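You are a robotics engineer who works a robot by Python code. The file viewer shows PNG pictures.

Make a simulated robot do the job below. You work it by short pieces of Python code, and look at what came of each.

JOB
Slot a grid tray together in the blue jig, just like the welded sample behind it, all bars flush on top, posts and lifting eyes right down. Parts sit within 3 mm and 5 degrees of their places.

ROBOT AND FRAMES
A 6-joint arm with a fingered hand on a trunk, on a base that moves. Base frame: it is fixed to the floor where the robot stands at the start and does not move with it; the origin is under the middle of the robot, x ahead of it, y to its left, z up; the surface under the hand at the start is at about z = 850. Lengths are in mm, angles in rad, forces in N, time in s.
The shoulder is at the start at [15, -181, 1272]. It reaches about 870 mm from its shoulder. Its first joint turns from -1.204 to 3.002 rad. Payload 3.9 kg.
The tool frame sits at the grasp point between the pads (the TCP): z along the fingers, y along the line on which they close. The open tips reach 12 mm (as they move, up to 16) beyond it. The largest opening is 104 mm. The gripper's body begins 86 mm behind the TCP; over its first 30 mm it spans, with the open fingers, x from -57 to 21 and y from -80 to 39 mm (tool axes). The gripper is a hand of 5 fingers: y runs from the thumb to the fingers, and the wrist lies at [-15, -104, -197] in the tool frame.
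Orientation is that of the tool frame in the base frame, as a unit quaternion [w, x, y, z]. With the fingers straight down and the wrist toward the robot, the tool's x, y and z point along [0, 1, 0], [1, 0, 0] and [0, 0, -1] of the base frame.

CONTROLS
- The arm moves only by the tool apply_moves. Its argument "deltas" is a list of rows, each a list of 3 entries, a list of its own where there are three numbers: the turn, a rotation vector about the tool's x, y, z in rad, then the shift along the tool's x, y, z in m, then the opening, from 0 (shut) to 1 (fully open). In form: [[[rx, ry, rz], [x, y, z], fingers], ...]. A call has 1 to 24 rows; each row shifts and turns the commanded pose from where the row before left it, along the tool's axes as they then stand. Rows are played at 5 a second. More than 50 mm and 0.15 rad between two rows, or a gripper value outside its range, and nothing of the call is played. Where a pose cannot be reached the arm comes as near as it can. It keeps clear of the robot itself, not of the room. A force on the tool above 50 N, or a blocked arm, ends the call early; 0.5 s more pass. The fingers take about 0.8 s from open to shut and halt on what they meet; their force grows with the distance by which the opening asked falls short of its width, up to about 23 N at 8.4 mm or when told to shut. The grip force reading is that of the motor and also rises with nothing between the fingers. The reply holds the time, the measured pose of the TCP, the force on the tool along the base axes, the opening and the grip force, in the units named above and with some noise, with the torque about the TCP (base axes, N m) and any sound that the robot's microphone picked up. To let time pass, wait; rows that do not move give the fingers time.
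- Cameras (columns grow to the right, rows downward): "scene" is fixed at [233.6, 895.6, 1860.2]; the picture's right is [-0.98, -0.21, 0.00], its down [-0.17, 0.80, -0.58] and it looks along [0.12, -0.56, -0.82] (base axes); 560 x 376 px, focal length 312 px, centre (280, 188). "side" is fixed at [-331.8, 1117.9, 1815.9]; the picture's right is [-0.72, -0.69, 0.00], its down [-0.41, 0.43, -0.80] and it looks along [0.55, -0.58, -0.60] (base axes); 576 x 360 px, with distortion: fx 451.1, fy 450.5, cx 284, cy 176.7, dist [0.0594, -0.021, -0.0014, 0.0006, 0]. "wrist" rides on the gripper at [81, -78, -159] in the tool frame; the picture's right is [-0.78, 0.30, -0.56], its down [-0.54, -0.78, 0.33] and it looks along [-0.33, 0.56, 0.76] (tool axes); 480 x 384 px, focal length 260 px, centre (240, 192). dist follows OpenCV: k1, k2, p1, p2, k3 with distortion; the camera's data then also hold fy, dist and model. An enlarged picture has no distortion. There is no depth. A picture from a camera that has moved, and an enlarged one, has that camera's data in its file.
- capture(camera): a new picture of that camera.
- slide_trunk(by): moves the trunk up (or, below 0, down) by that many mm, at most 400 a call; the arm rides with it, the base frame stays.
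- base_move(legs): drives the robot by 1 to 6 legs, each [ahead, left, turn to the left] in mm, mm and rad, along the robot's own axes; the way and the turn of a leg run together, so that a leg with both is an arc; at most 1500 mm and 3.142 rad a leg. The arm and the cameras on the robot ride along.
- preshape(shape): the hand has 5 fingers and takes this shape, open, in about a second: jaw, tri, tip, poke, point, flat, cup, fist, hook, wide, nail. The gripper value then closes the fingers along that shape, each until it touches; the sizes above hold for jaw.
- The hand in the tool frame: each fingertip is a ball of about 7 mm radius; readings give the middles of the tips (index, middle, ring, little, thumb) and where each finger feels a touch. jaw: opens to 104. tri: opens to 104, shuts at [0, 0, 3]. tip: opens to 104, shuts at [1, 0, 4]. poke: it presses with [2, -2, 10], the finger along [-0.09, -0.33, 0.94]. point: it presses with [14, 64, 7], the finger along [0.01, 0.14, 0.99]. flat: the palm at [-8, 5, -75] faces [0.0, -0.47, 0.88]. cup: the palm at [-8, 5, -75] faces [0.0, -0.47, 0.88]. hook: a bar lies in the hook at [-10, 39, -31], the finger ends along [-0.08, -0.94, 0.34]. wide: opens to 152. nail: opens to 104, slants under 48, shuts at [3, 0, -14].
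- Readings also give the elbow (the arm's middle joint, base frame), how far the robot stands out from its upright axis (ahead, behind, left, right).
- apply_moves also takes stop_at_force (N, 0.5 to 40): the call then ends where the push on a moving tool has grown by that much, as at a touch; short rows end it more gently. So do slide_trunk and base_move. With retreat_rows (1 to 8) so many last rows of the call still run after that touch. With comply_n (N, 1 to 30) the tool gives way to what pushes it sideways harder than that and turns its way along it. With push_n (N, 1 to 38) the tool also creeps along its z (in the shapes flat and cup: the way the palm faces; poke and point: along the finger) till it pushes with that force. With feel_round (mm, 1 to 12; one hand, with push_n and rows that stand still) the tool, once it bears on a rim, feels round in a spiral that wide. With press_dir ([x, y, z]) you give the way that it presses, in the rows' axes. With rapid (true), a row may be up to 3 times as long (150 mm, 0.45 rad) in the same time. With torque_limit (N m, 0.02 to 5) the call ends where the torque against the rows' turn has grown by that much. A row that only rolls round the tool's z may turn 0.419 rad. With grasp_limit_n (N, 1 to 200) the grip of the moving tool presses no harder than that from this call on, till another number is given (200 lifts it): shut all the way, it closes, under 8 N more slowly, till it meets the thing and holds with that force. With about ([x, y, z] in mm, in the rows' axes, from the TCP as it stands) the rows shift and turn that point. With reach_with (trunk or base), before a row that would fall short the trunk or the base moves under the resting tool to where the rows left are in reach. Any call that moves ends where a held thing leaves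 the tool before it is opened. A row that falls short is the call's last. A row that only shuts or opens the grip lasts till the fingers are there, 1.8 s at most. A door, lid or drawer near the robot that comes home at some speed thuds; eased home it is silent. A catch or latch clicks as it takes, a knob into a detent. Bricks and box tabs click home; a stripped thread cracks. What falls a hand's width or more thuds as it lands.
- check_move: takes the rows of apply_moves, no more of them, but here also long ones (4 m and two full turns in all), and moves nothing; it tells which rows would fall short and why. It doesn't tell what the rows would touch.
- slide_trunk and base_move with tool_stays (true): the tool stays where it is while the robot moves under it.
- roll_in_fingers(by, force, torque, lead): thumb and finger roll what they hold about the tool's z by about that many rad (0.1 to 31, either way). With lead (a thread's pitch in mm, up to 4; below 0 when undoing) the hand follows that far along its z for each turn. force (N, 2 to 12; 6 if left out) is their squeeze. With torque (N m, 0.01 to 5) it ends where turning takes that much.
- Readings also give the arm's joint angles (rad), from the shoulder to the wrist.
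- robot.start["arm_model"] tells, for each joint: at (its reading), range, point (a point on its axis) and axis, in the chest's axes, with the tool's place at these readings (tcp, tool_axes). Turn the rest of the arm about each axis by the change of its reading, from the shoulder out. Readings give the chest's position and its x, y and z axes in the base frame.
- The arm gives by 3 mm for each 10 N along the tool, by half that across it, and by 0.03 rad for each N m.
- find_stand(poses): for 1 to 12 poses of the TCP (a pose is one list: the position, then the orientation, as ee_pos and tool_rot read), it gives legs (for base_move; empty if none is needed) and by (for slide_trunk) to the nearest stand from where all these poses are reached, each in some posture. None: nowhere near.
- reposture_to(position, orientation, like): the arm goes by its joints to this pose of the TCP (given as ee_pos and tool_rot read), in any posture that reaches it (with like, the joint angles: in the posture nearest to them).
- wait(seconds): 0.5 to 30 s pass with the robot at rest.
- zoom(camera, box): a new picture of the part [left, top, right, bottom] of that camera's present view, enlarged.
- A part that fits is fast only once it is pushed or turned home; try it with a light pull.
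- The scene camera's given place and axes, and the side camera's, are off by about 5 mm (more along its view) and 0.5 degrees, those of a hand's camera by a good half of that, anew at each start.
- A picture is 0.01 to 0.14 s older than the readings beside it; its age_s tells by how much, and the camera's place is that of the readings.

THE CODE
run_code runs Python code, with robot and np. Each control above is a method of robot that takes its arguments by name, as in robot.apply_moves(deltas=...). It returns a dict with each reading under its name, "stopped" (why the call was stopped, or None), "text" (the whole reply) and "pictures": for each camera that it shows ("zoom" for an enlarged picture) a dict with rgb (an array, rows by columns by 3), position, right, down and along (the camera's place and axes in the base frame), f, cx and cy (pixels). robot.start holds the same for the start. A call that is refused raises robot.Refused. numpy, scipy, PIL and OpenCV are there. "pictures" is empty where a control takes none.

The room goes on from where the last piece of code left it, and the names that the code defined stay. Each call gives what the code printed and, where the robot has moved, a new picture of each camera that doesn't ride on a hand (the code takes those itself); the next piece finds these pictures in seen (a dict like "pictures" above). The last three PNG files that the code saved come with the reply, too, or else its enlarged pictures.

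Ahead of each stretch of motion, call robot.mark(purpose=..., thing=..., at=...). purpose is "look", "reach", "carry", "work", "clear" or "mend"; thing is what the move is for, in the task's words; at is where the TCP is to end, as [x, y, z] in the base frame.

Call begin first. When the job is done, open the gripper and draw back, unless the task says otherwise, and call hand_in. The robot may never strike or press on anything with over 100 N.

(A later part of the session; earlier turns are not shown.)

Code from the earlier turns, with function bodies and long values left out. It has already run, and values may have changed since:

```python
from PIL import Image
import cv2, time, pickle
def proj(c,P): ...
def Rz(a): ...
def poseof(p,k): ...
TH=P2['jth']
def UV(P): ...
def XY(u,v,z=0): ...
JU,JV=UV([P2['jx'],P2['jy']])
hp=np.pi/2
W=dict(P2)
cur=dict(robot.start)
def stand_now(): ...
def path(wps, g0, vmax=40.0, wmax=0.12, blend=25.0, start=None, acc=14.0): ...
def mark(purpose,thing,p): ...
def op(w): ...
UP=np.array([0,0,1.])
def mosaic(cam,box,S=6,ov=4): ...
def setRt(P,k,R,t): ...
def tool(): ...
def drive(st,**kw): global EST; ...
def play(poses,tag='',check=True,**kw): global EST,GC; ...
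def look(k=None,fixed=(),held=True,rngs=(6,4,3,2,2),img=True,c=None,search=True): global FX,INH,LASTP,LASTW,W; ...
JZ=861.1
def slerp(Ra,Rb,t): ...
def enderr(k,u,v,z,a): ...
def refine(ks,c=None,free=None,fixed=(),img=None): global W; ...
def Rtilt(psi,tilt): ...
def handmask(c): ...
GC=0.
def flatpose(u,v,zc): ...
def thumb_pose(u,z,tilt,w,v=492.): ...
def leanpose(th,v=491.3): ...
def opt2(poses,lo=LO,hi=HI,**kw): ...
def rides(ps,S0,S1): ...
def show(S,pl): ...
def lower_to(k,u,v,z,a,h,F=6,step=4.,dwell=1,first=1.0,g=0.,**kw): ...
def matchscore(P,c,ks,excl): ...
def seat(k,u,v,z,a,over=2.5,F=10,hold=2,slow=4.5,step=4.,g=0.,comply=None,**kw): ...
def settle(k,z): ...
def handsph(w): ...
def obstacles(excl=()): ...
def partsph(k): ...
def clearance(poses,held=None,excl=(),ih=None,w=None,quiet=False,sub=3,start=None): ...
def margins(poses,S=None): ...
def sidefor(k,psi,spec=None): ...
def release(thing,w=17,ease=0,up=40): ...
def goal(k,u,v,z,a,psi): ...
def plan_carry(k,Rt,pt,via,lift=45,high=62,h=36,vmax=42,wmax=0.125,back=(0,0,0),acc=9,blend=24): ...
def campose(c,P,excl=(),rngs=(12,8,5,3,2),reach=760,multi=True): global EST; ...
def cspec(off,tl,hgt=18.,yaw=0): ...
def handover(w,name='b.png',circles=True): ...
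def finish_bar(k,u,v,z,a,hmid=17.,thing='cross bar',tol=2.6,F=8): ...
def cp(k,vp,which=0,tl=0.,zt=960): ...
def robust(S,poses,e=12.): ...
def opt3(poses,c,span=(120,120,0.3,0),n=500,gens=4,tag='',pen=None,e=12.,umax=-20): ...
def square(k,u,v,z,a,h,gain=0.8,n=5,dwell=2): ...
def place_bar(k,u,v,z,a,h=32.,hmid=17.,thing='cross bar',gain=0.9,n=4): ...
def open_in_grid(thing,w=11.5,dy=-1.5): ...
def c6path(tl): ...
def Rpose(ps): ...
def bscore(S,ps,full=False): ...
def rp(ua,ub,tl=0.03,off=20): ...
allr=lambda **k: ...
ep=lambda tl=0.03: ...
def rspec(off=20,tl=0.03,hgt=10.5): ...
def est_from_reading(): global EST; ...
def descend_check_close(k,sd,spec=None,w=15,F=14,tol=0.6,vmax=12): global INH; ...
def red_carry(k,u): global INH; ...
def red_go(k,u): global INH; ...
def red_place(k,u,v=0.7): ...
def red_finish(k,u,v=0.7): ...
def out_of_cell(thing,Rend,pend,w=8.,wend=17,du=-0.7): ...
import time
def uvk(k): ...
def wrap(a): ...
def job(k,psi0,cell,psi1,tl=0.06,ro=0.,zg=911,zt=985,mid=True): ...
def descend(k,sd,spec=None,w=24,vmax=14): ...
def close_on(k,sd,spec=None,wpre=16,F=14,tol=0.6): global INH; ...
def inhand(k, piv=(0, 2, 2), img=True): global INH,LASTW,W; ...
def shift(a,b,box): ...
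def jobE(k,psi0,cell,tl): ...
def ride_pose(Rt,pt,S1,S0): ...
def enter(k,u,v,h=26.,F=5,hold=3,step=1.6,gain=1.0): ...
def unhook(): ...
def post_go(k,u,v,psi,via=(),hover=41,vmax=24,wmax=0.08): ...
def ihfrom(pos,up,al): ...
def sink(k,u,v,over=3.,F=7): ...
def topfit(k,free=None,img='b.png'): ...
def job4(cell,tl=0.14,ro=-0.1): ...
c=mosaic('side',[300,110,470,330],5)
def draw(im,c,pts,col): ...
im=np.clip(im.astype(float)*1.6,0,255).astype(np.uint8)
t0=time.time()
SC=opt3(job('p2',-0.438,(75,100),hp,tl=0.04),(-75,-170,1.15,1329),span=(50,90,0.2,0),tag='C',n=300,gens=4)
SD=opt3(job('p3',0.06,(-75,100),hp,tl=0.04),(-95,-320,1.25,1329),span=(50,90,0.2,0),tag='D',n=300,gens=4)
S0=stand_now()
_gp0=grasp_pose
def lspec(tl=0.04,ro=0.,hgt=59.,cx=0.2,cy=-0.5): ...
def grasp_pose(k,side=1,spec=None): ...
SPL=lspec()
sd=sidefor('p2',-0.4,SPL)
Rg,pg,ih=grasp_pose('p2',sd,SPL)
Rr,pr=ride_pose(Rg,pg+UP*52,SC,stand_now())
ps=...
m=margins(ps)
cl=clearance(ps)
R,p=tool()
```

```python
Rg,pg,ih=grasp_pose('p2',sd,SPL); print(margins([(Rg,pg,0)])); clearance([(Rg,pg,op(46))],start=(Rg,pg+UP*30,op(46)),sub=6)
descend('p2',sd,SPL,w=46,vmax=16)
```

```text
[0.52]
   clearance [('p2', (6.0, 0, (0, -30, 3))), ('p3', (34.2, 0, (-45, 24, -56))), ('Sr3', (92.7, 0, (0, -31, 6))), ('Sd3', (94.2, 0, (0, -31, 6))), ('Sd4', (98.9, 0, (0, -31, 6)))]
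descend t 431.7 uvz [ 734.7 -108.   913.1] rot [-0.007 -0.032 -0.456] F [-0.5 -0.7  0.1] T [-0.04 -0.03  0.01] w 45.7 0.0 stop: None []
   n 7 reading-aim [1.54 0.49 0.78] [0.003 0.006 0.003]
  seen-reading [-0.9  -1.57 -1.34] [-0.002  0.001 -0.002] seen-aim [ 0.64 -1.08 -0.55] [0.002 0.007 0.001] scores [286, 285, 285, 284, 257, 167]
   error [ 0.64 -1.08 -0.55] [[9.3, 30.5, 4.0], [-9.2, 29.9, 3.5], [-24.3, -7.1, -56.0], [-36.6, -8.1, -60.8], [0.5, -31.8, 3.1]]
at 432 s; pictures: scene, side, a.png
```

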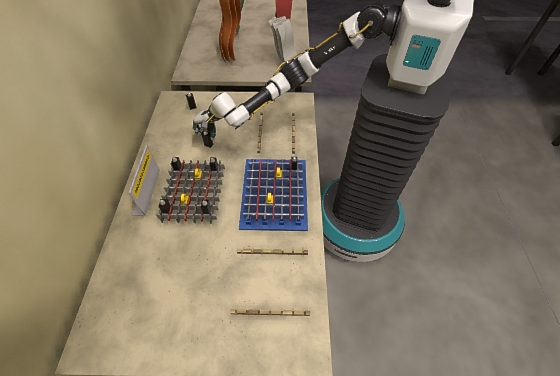

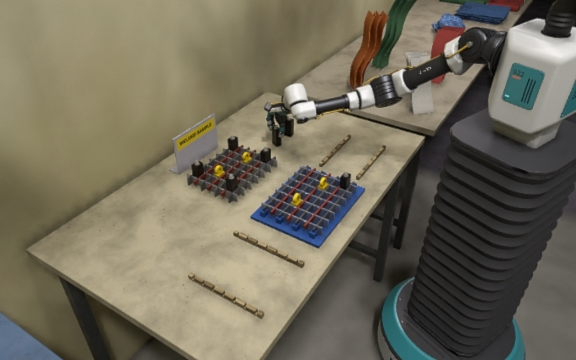

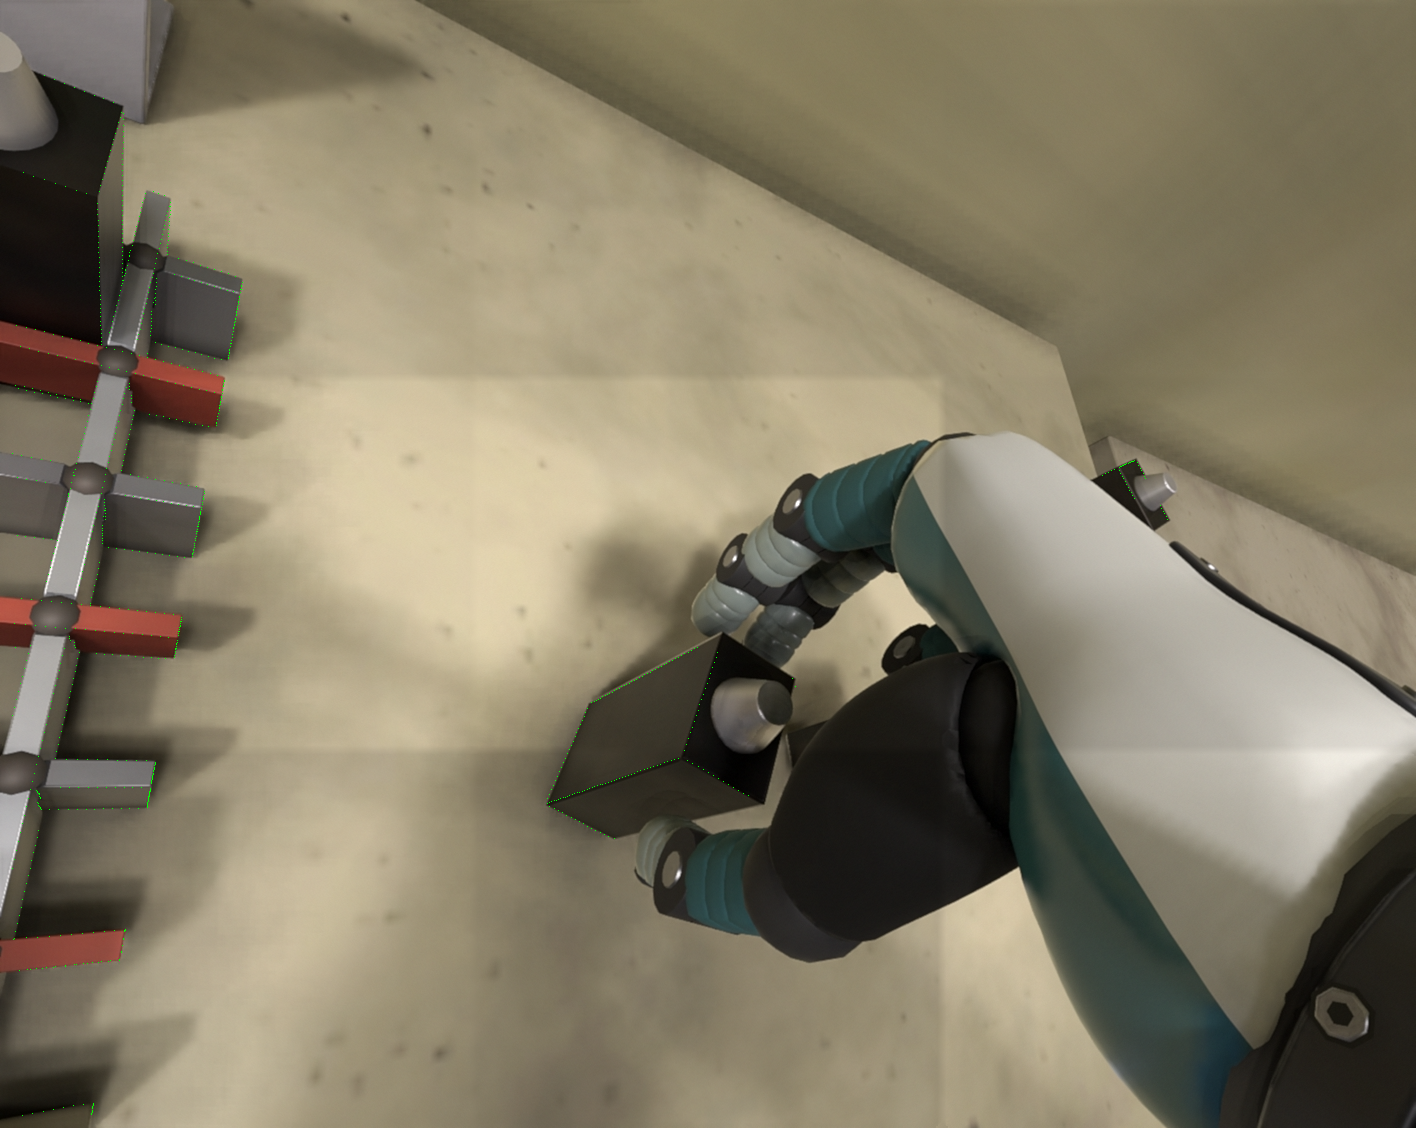

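```python
close_on('p2',sd,SPL,wpre=41,F=16,tol=0.6)
look('p2',fixed=('scene','side'),search=False,rngs=(6,4,3,2,2));
```

```text
close t 433.5 uvz [ 733.9 -107.3  913. ] rot [-0.007 -0.042 -0.456] F [-0.4 -1.1 -0.7] T [ 0.    0.01 -0.02] w 28.8 16.0 stop: None []
   n 3 reading-aim [0.75 1.15 0.68] [ 0.001 -0.003  0.003]
   tips [[8.5, 22.0, 3.7], [-8.8, 21.2, 2.5], [-24.8, -6.9, -59.9], [-35.2, -7.9, -66.9], [0.7, -20.7, 3.2]] touch [[9.3, 16.8, 4.4], [-9.0, 17.0, 3.5], None, None, [-0.3, -15.6, 3.6]]
  seen-reading [-1.26 -0.88 -0.61] [ 0.     0.003 -0.002] seen-aim [-0.51  0.27  0.08] [ 0.002 -0.001  0.001] scores [251, 250, 250, 239, 157, 110]
  wrist: p2 u 296.63 v -249.91 z 848.87 a -0.4516 tilt -0.0030 pitch -0.0012 [(79, 79, 0.16)]
  all:   p2 u 296.54 v -249.73 z 849.69 a -0.4555 tilt -0.0058 pitch -0.0055 [(80, 80, 0.14), (50, 50, 0.33), (61, 61, 0.15)]
  in hand [-0.28 -2.02 62.67] up [ 0.007  0.034 -0.999] along [0.003 0.999 0.034]
at 433 s; pictures: scene, side, a.png, b.png
```

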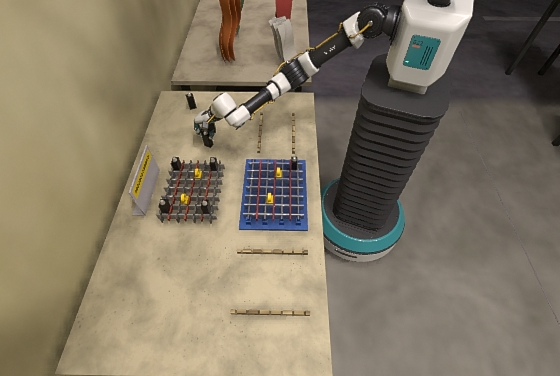

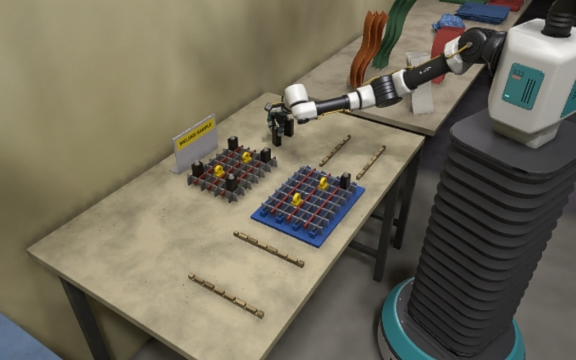

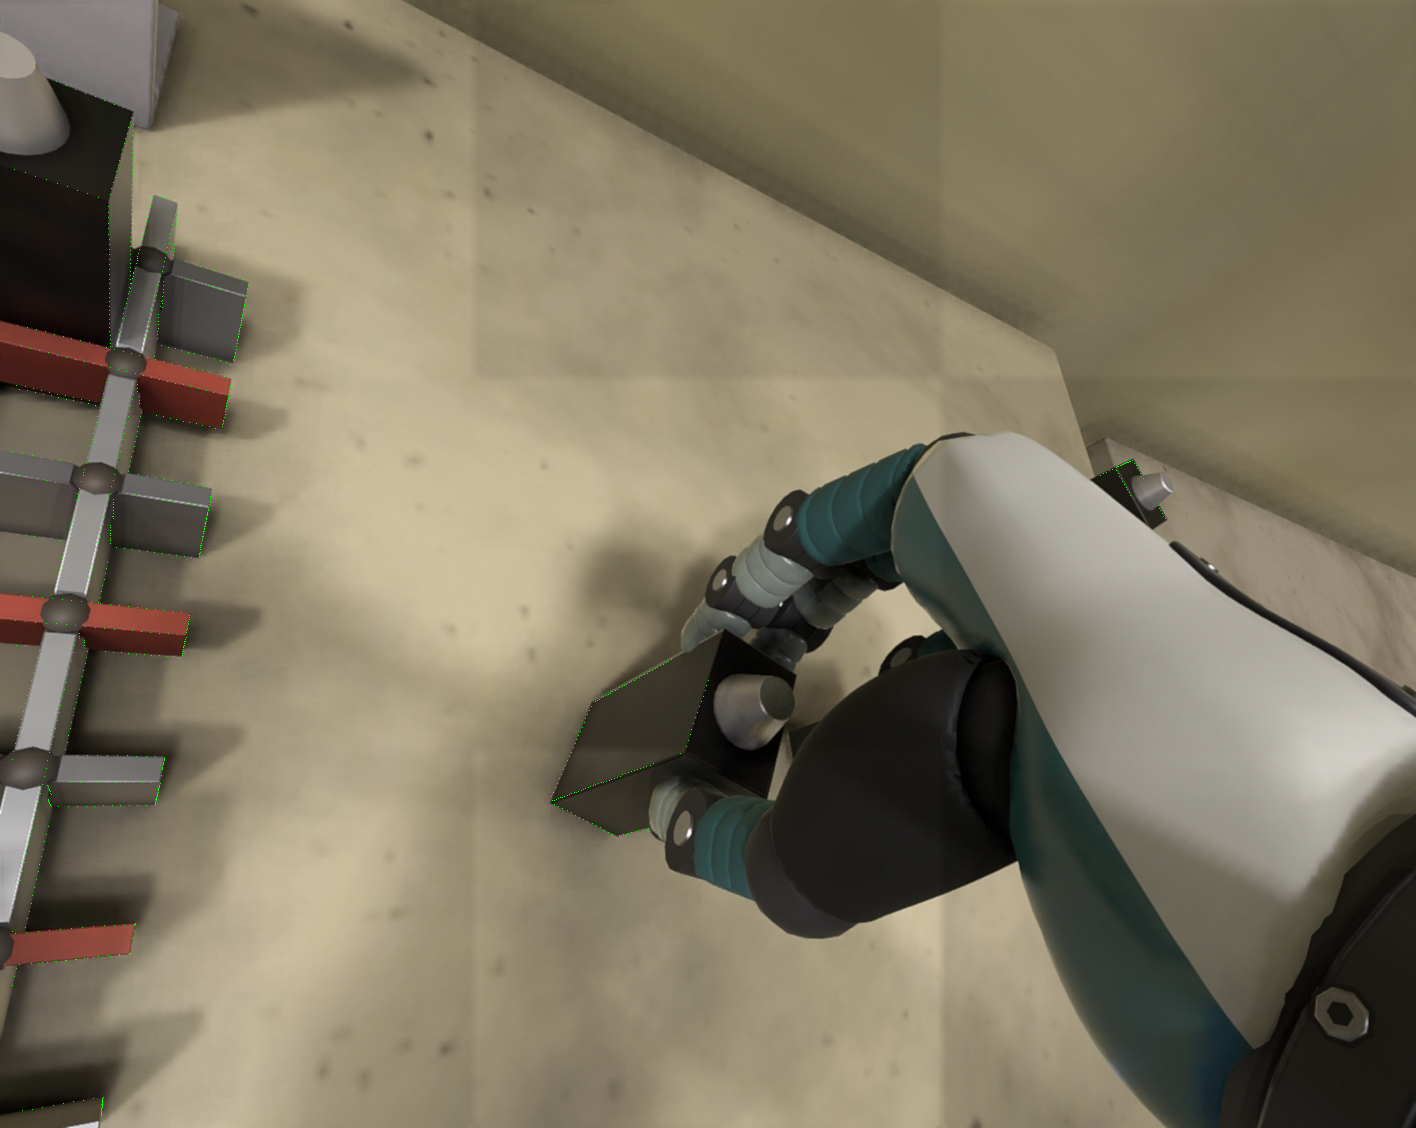

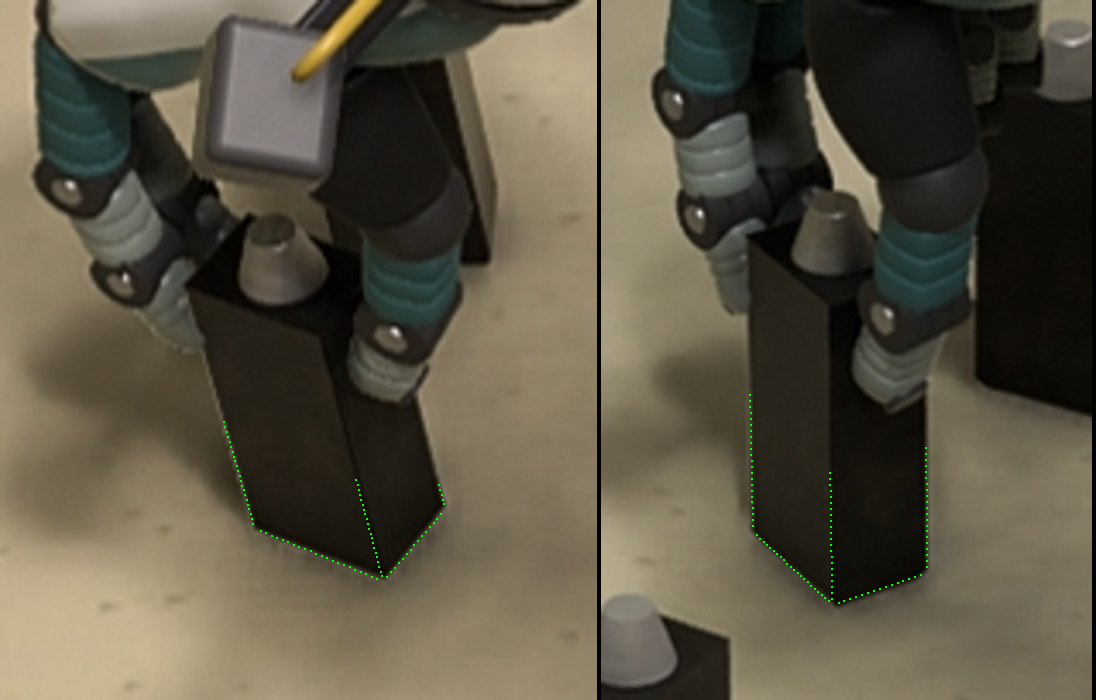

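```python
def post_path(k,u,v,psi,via=(),hover=41,vmax=30,wmax=0.125,lift=18,t0=0.):
    Rt,pt=goal(k,u,v,JZ,hp,psi); R,p=tool(); print(UV(pt),UV(Rt[:,1]))
    q=XY(*via[-1][:3]); d=(pt-q)*[1,1,0]; d/=np.linalg.norm(d)
    wp=[(slerp(R,Rt,t0),p+UP*lift,0.)]+[(slerp(R,Rt,t),XY(a,b,z),0.) for a,b,z,t in via]+[(Rt,pt+UP*(hover+10)-d*12,0.),(Rt,pt+UP*hover,0.)]
    ps=path(wp,0.,vmax=vmax,wmax=wmax,acc=6,blend=12)
    m=margins(ps); print(len(ps),m); cl=clearance(ps,held=k,w=30)
    return ps,pt,cl[0][1][0]>7 and min(m)>0.15
def post_run(k,u,v,ps,pt):
    mark('carry','post',pt)
    play(ps+[ps[-1]]*(len(ps)<24),'carry'); print(cur['fingertips'],cur.get('touch'))
    look(k,fixed=('scene','side'),search=False,rngs=(8,6,4,3,2,2)); return enderr(k,u,v,JZ,hp)
ps,pt,ok=post_path('p2',75.2,100.8,hp,via=[(700,-92,962,0.1),(610,-15,976,0.38),(555,125,978,0.73)],vmax=32,wmax=0.135)
print(ok)
```

```text
[511.806 241.852 923.805] [0.003 0.999 0.034]
22 [0.53, 0.53, 0.55, 0.53, 0.47, 0.42, 0.37, 0.33, 0.31, 0.41, 0.52, 0.54, 0.48, 0.43, 0.41, 0.41, 0.42, 0.46, 0.5, 0.52, 0.53, 0.53]
   clearance [('d1', (11.0, 21, 'part')), ('c1', (11.0, 21, 'part')), ('c7', (11.0, 21, 'part')), ('r1', (11.1, 21, 'part')), ('c2', (22.0, 17, 'part'))]
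True
at 433 s; pictures: none, as the robot has not moved
```

```python
post_run('p2',75.2,100.8,ps,pt)
```

```text
carry t 438.4 uvz [512.7 242.2 964.6] rot [ 0.023 -0.021  1.566] F [ 0.3 -0.4 -2. ] T [-0.    0.03 -0.02] w 27.9 16.2 stop: None []
   n 23 reading-aim [ 0.88  0.39 -0.2 ] [-0.006 -0.006 -0.002]
[[7.6, 20.6, 3.6], [-8.8, 21.2, 2.5], [-25.0, -4.1, -64.9], [-37.3, -6.4, -70.3], [0.6, -21.9, 2.6]] [[7.8, 17.1, 4.4], [-8.8, 16.6, 3.2], None, None, [0.1, -17.1, 3.6]]
  seen-reading [-1.34  1.19 -2.04] [-0.006 -0.001 -0.003] seen-aim [-0.46  1.59 -2.25] [-0.012 -0.007 -0.005] scores [867, 866, 865, 822, 577, 539]
  wrist: p2 u 76.14 v 101.17 z 899.67 a 1.5674 tilt -0.0129 pitch 0.0181 [(83, 83, 0.17)]
  all:   p2 u 76.14 v 101.17 z 900.70 a 1.5673 tilt -0.0187 pitch 0.0128 [(82, 82, 0.22), (14, 14, 0.43), (60, 60, 0.43)]
  in hand [-1.22 -2.44 61.81] up [ 0.019  0.035 -0.999] along [0.004 0.999 0.035]
   end errors [[0.88, 0.37, 39.81], [1.0, 0.37, 39.4]]
at 438 s; pictures: scene, side, a.png, b.png
```

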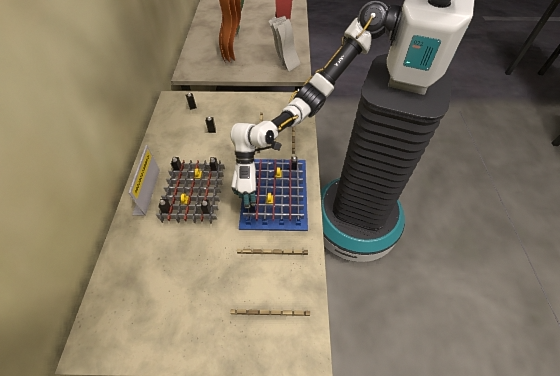

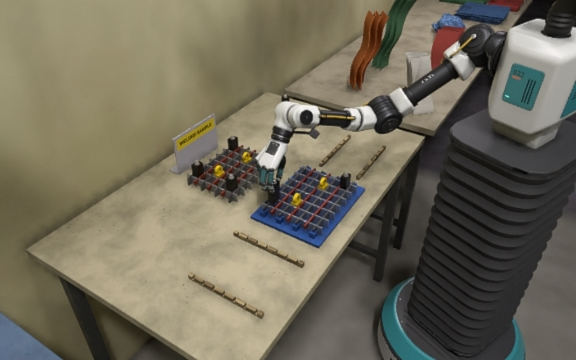

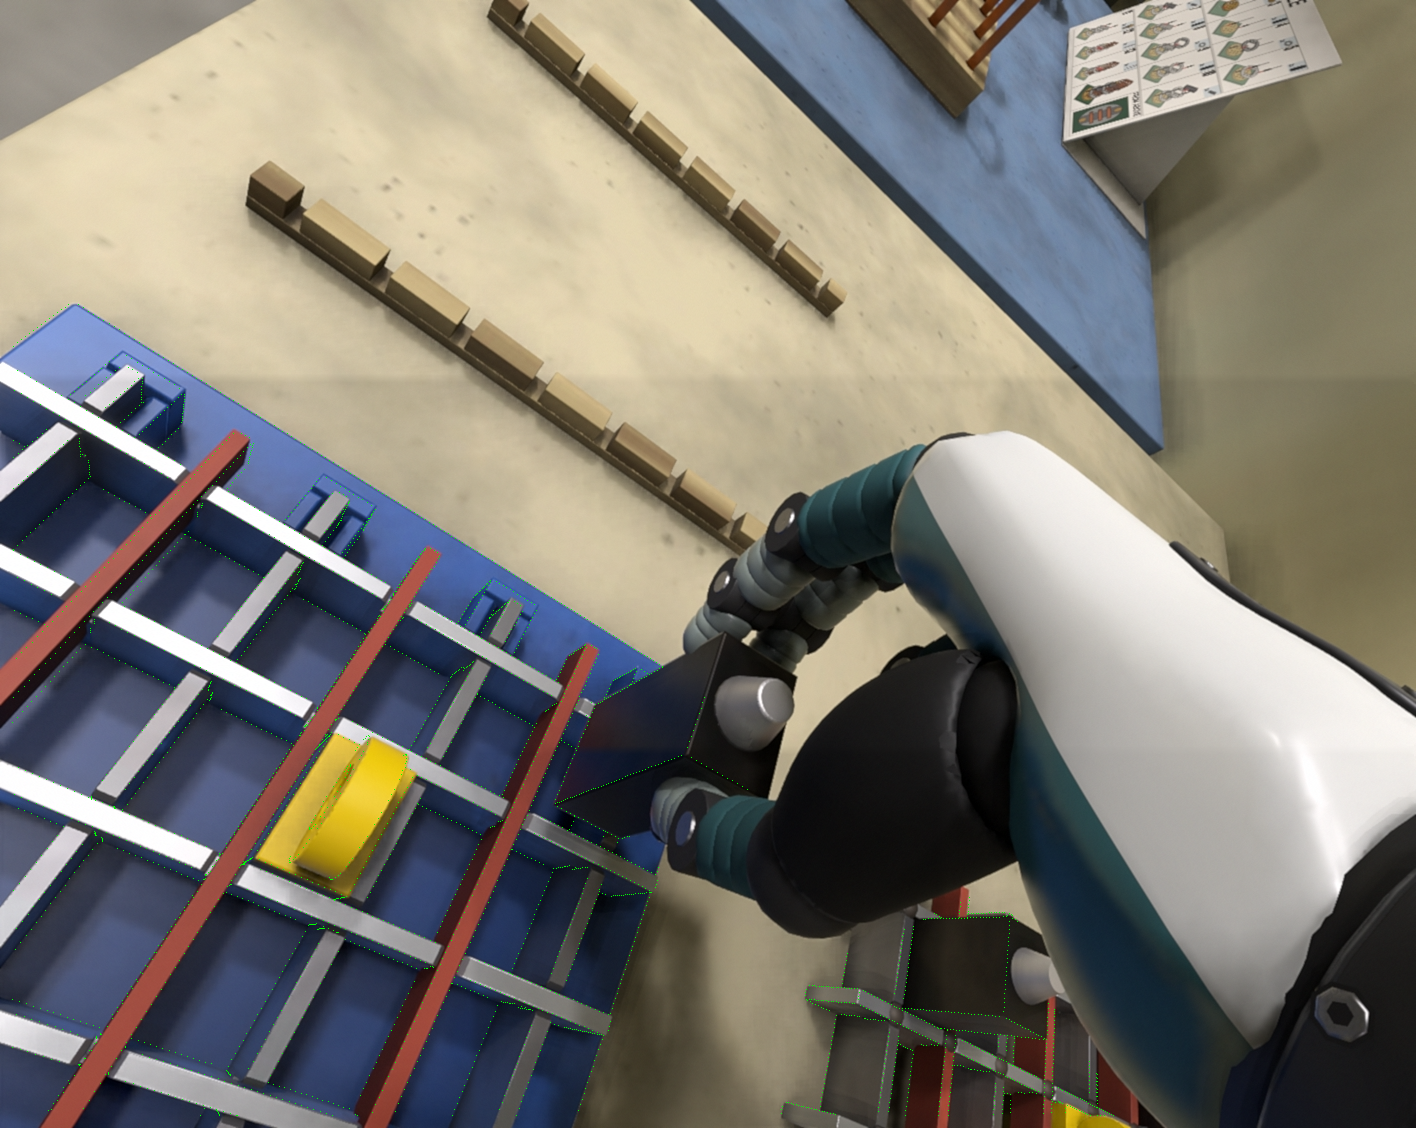

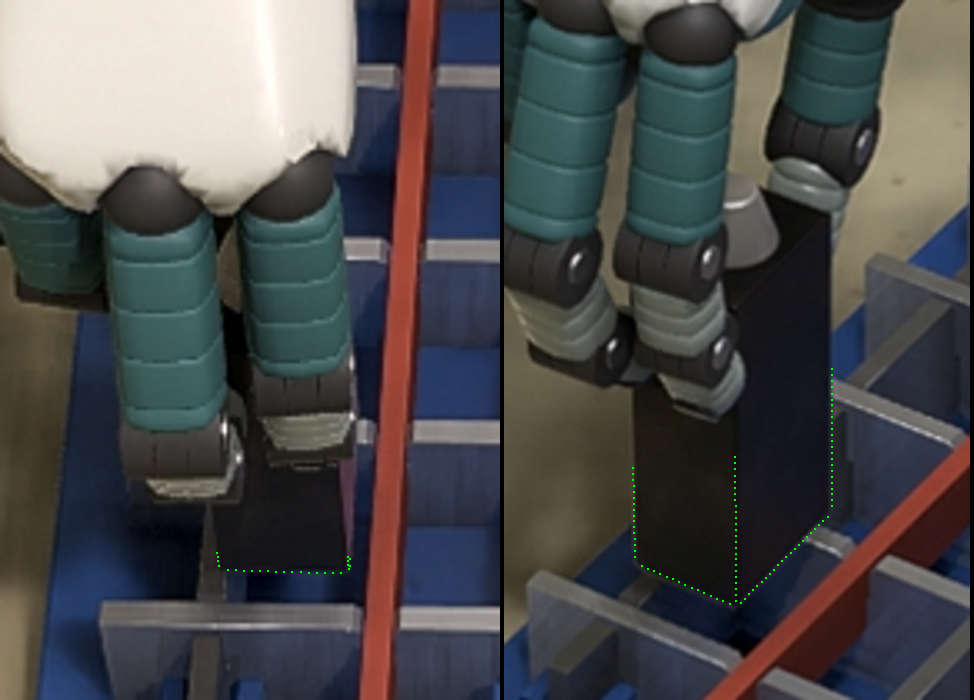

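```python
sink('p2',75.2,100.8,over=2.,F=7)
```

```text
sink t 442.3 uvz [514.2 243.2 926.2] rot [ 0.05  -0.019  1.574] F [ 0.1 -1.1  1.5] T [-0.06 -0.05  0.  ] w 28.8 16.3 stop: stopped in row 15: the force on the tool changed by as much as was asked; the commanded pose now lies on the row's line, as far along as the tool got []
   n 15 reading-aim [2.63 0.9  5.23] [0.009 0.001 0.008]
   tips [[9.1, 21.0, 3.8], [-8.7, 21.3, 2.9], [-25.0, -4.1, -64.9], [-37.3, -6.4, -70.3], [0.6, -21.9, 2.6]] [[8.9, 16.3, 3.1], [-9.6, 17.0, 2.3], None, None, [0.1, -16.5, 2.8]]
  seen-reading [-1.58  0.1  -2.18] [-0.007  0.    -0.004] seen-aim [-1.58  0.1  -2.18] [-0.007  0.    -0.004] scores [712, 711, 709, 602, 471, 416]
  wrist: p2 u 75.81 v 102.11 z 861.28 a 1.5776 tilt 0.0072 pitch 0.0017 [(40, 41, 0.11)]
  all:   p2 u 75.54 v 101.71 z 862.30 a 1.5746 tilt 0.0049 pitch 0.0005 [(43, 43, 0.12), (14, 14, 0.19)]
  in hand [-0.59 -2.68 61.66] up [ 0.015  0.038 -0.999] along [0.003 0.999 0.038]
   end errors [[0.4, 0.91, 1.21], [0.28, 0.91, 1.19]]
at 442 s; pictures: scene, side, a.png, b.png
```

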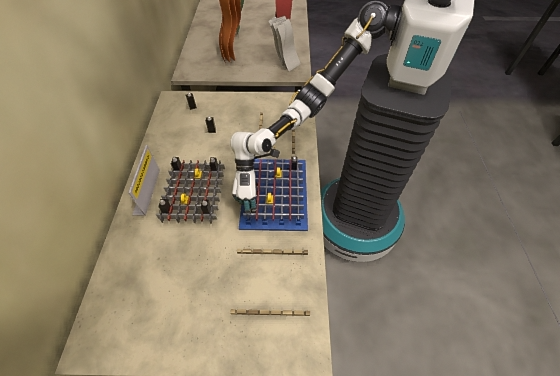

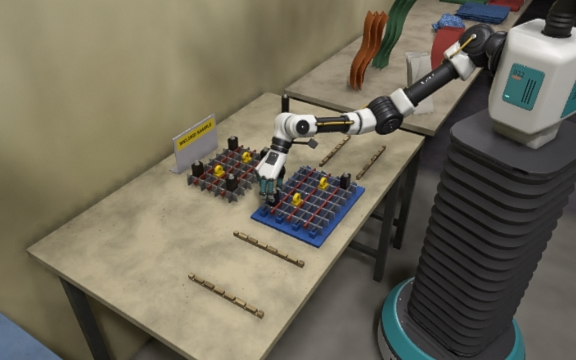

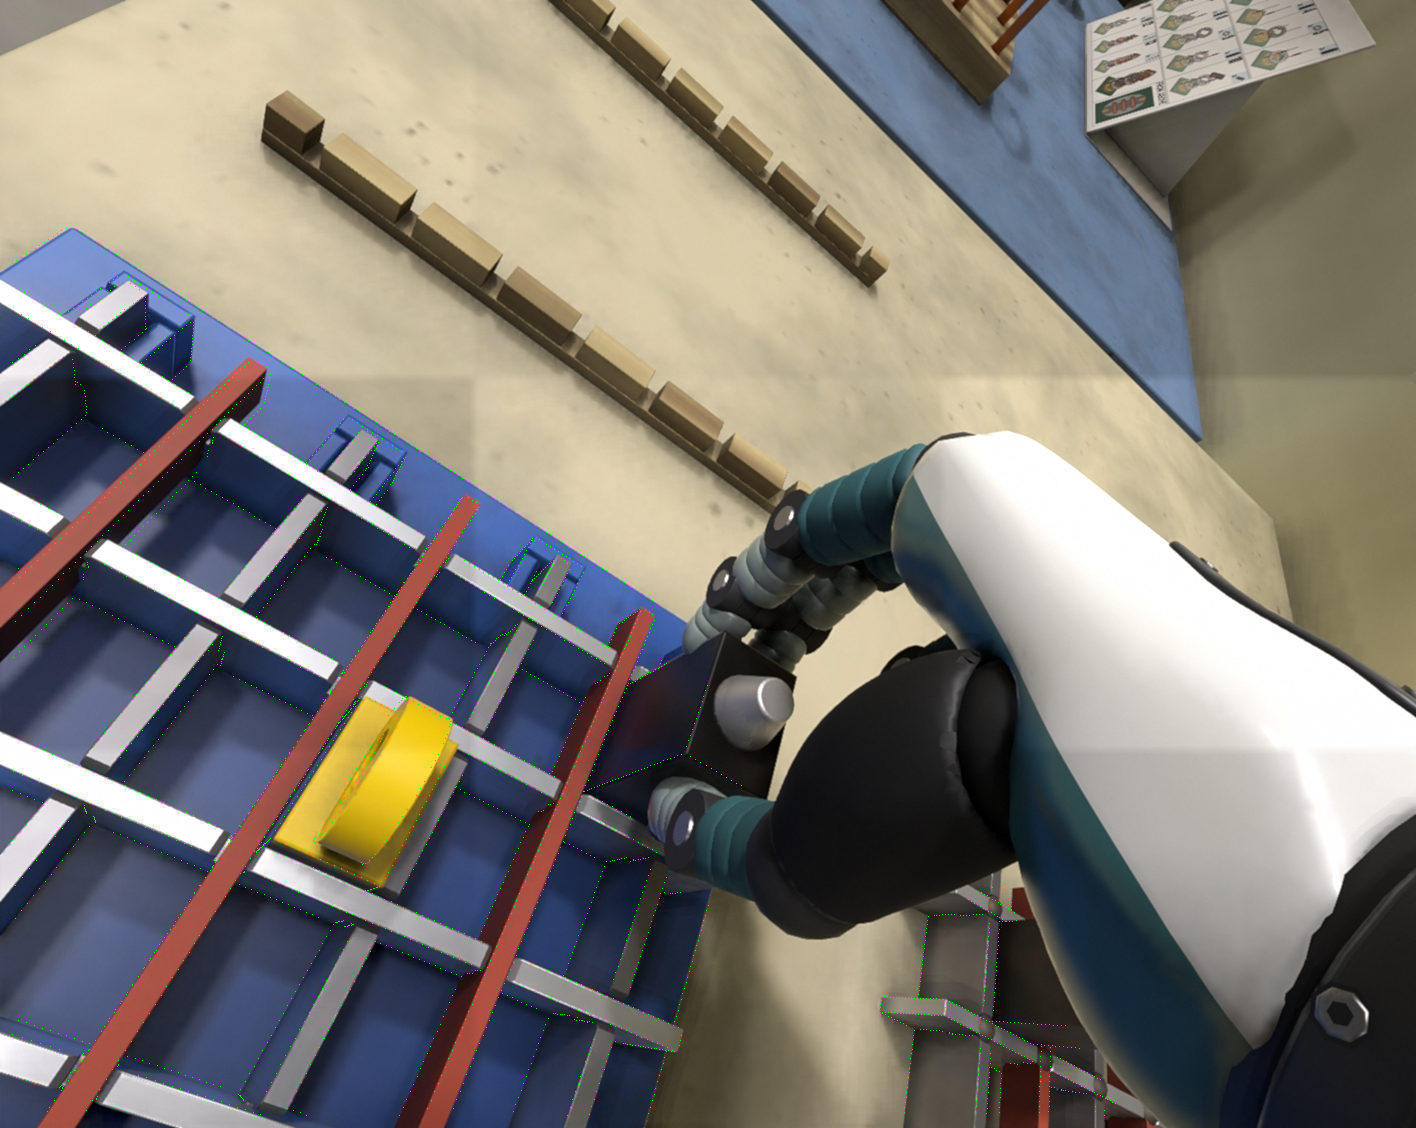

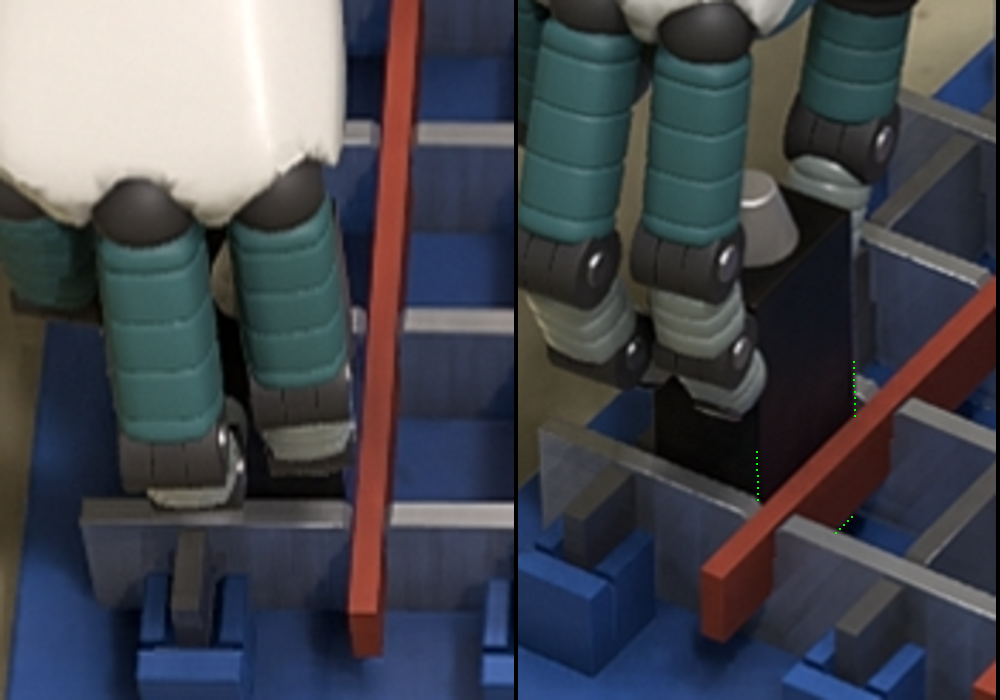

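```python
setRt(W,'p2',Rz(TH+hp),XY(JU+75.4,JV+101.3,JZ))
sd=sidefor('p3',0.06,SPL); Rg,pg,ih=grasp_pose('p3',sd,SPL); print(UV(pg),UV(Rg[:,1]))
Rr,pr=ride_pose(Rg,pg+UP*52,SD,stand_now()); print(UV(pr),UV(Rr[:,1]))
R,p=tool()
def away(R,p,Rr,pr,w0=47,w1=47,dz=50,lead=25,t=0.06,**kw):
    d=(pr-p)*[1,1,0]; d/=np.linalg.norm(d)
    return path([(R,p+UP*27,op(w0+1)),(slerp(R,Rr,t),p+UP*dz+d*lead,op(w0+1)),(Rr,pr,op(w1))],op(w0),start=(R,p),**{**dict(vmax=38,wmax=0.13,acc=7,blend=12),**kw})
ps=away(R,p,Rr,pr); m=margins(ps); print(len(ps),m); cl=clearance(ps,start=(R,p,op(47))); assert cl[0][1][0]>4 and min(m)>0.15
release('post',w=47); INH=None
mark('reach','post',pg)
play(ps,'reach')
drive(SD)
look(None); refine(['p3'],fixed=('scene','side')); R,p=tool(); print(UV(p-pg)); topfit('p2');
```

```text
[ 731.416 -195.593  912.315] [0.997 0.06  0.04 ]
[768.688 -92.848 964.315] [0.999 0.025 0.04 ]
18 [0.53, 0.53, 0.53, 0.51, 0.48, 0.47, 0.48, 0.5, 0.53, 0.57, 0.61, 0.58, 0.55, 0.52, 0.49, 0.47, 0.46, 0.46]
   clearance [('p2', (6.1, 0, (0, -31, 3))), ('Sp1', (20.5, 10, (9, 32, 6))), ('c1', (21.8, 0, (0, -32, 6))), ('d1', (22.9, 0, (-9, 32, 6))), ('r1', (23.5, 0, (9, 32, 6)))]
open t 444.5 uvz [512.1 242.4 925. ] rot [ 0.05  -0.022  1.574] F [-0.3 -0.4  0.3] T [-0.03 -0.   -0.02] w 47.3 0.1 stop: None []
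   n 1 reading-aim [-0.51 -0.92  0.98] [ 0.009 -0.003  0.004]
   tips [[8.9, 31.5, 4.1], [-9.1, 31.2, 3.6], [-24.5, -6.5, -55.3], [-36.1, -8.1, -61.5], [-0.6, -31.7, 3.3]] touch None
reach t 448.6 uvz [768.6 -95.8 963.1] rot [ 0.012 -0.037  0.028] F [-0.5 -0.1  0.6] T [-0.   -0.01 -0.04] w 47.3 0.1 stop: None []
   n 18 reading-aim [-0.11 -2.92 -1.22] [0.011 0.004 0.003]
base t 450.6 uvz [ 730.7 -200.3  964.4] rot [ 0.007 -0.043  0.06 ] F [ 0.1  0.4 -0.8] T [0.04 0.02 0.02] w 47.3 0.1 stop: None []
  stand [-105.346 -320.546    1.239 1328.8  ]
  seen-reading [-0.85 -0.96 -1.5 ] [-0.001  0.003  0.002] seen-aim [-0.85 -0.96 -1.5 ] [-0.001  0.003  0.002] scores [203, 202, 202, 202, 202, 202]
   p3 u 294.28 v -336.46 z 850.00 a 0.0632 tilt 0.0000 pitch 0.0000 [(126, 126, 0.41), (115, 121, 0.37), (108, 120, 0.44)]
[-1.579 -5.646 50.59 ]
  fixed: p2 u 75.67 v 100.59 z 861.67 a 1.5961 tilt -0.0027 pitch 0.0082 [(138, 138, 0.21), (107, 117, 0.18)]
at 451 s; pictures: scene, side, a.png, b.png
```

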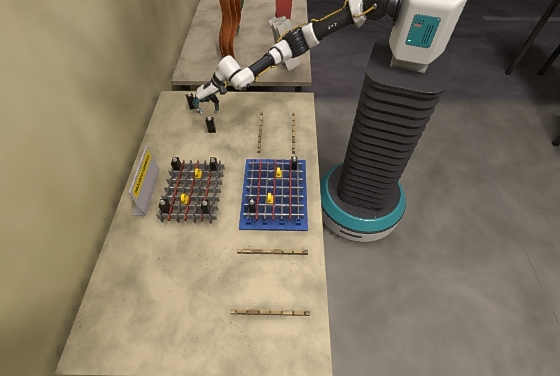

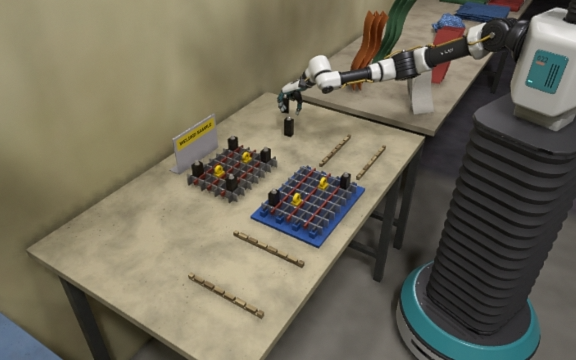

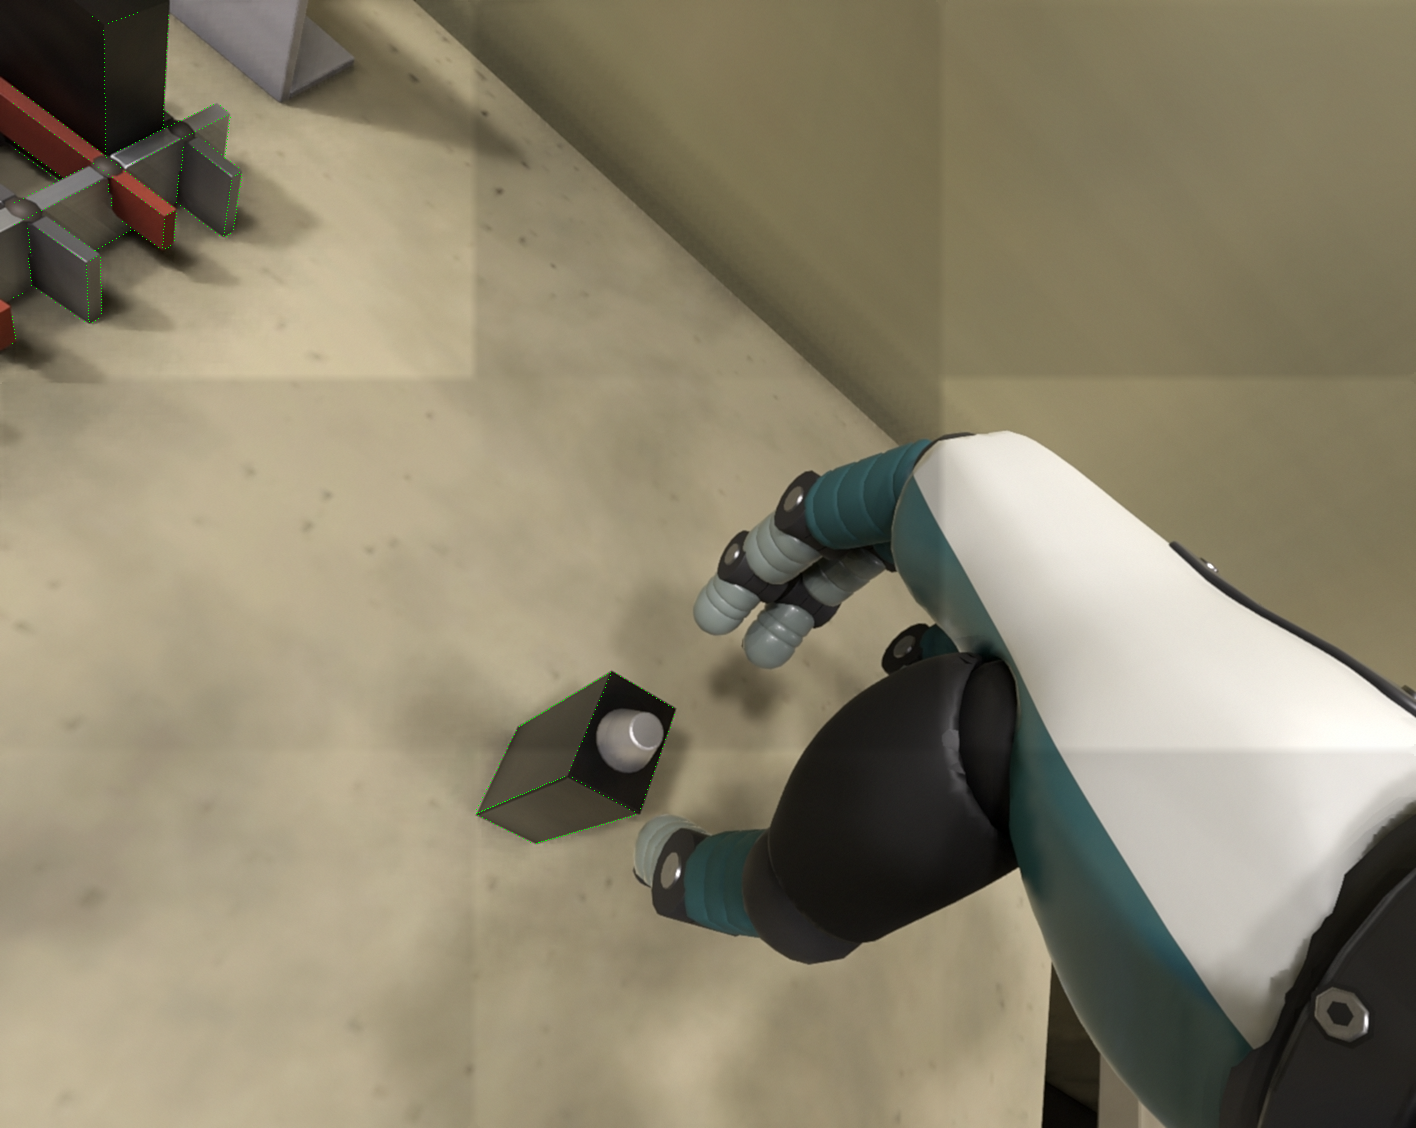

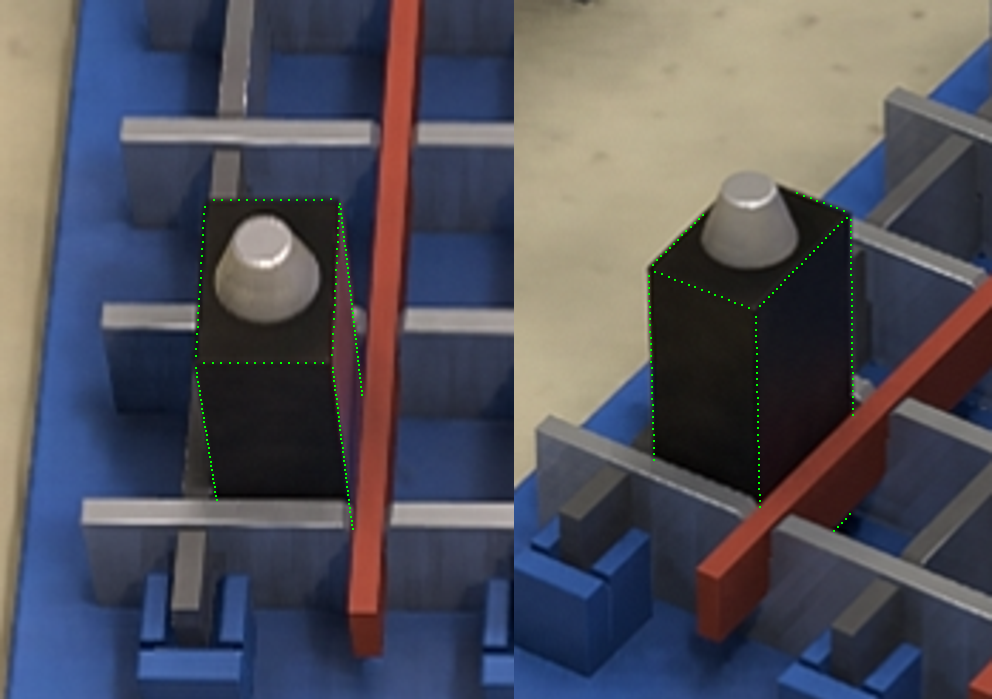

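```python
descend('p3',sd,SPL,w=46,vmax=16)
close_on('p3',sd,SPL,wpre=41,F=16,tol=0.6)
look('p3',fixed=('scene','side'),search=False,rngs=(6,4,3,2,2));
ps,pt,ok=post_path('p3',-75.0,100.8,hp,via=[(700,-160,962,0.06),(560,5,978,0.45),(436,142,982,0.82),(385,190,980,0.95)],vmax=38,wmax=0.135)
print(ok)
```

```text
descend t 452.2 uvz [ 731.4 -194.3  913.3] rot [ 0.007 -0.043  0.062] F [0.8 0.4 0.4] T [ 0.02 -0.   -0.01] w 46.6 0.0 stop: None []
   n 7 reading-aim [0.36 1.13 0.98] [ 0.006 -0.003 -0.001]
  seen-reading [ 0.06 -0.6  -1.61] [-0.     0.007 -0.001] seen-aim [ 0.42  0.53 -0.62] [ 0.006  0.004 -0.002] scores [128, 128, 128, 128, 128, 127]
   error [ 0.42  0.53 -0.62] [[8.9, 30.3, 4.1], [-9.1, 31.2, 3.6], [-24.5, -6.5, -55.3], [-36.1, -8.1, -61.5], [-0.2, -31.1, 2.9]]
close t 453.9 uvz [ 731.1 -194.6  913.6] rot [-0.001 -0.042  0.066] F [0.3 0.3 0. ] T [ 0.01 -0.    0.01] w 27.9 16.6 stop: None []
   n 3 reading-aim [-0.01  0.79  1.28] [-0.003 -0.003  0.003]
   tips [[9.3, 21.2, 4.1], [-9.5, 21.3, 4.5], [-25.1, -7.6, -60.0], [-36.3, -7.2, -66.2], [0.3, -21.9, 2.6]] touch [[9.5, 16.5, 3.6], [-8.8, 16.1, 3.8], None, None, [-0.3, -16.7, 2.4]]
  seen-reading [-0.47 -1.23 -0.65] [-0.002  0.005 -0.003] seen-aim [-0.48 -0.43  0.64] [-0.004  0.003 -0.001] scores [81, 81, 81, 81, 81, 81]
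  wrist: p3 u 293.99 v -337.97 z 850.61 a 0.0724 tilt -0.0032 pitch -0.0001 [(86, 86, 0.17)]
  all:   p3 u 294.42 v -338.36 z 849.07 a 0.0796 tilt 0.0002 pitch 0.0052 [(87, 87, 0.25), (57, 57, 0.33), (62, 62, 0.54)]
  in hand [-1.05 -2.22 63.85] up [-0.004  0.043 -0.999] along [0.017 0.999 0.042]
[360.093 241.517 924.981] [0.017 0.999 0.043]
22 [0.44, 0.45, 0.48, 0.52, 0.55, 0.59, 0.59, 0.54, 0.49, 0.44, 0.41, 0.38, 0.36, 0.37, 0.38, 0.4, 0.38, 0.39, 0.42, 0.42, 0.42, 0.42]
   clearance [('d4', (11.0, 21, 'part')), ('c1', (11.0, 21, 'part')), ('c7', (11.0, 21, 'part')), ('r3', (11.1, 21, 'part')), ('e2', (17.7, 14, 'part'))]
True
at 454 s; pictures: scene, side, a.png, b.png
```

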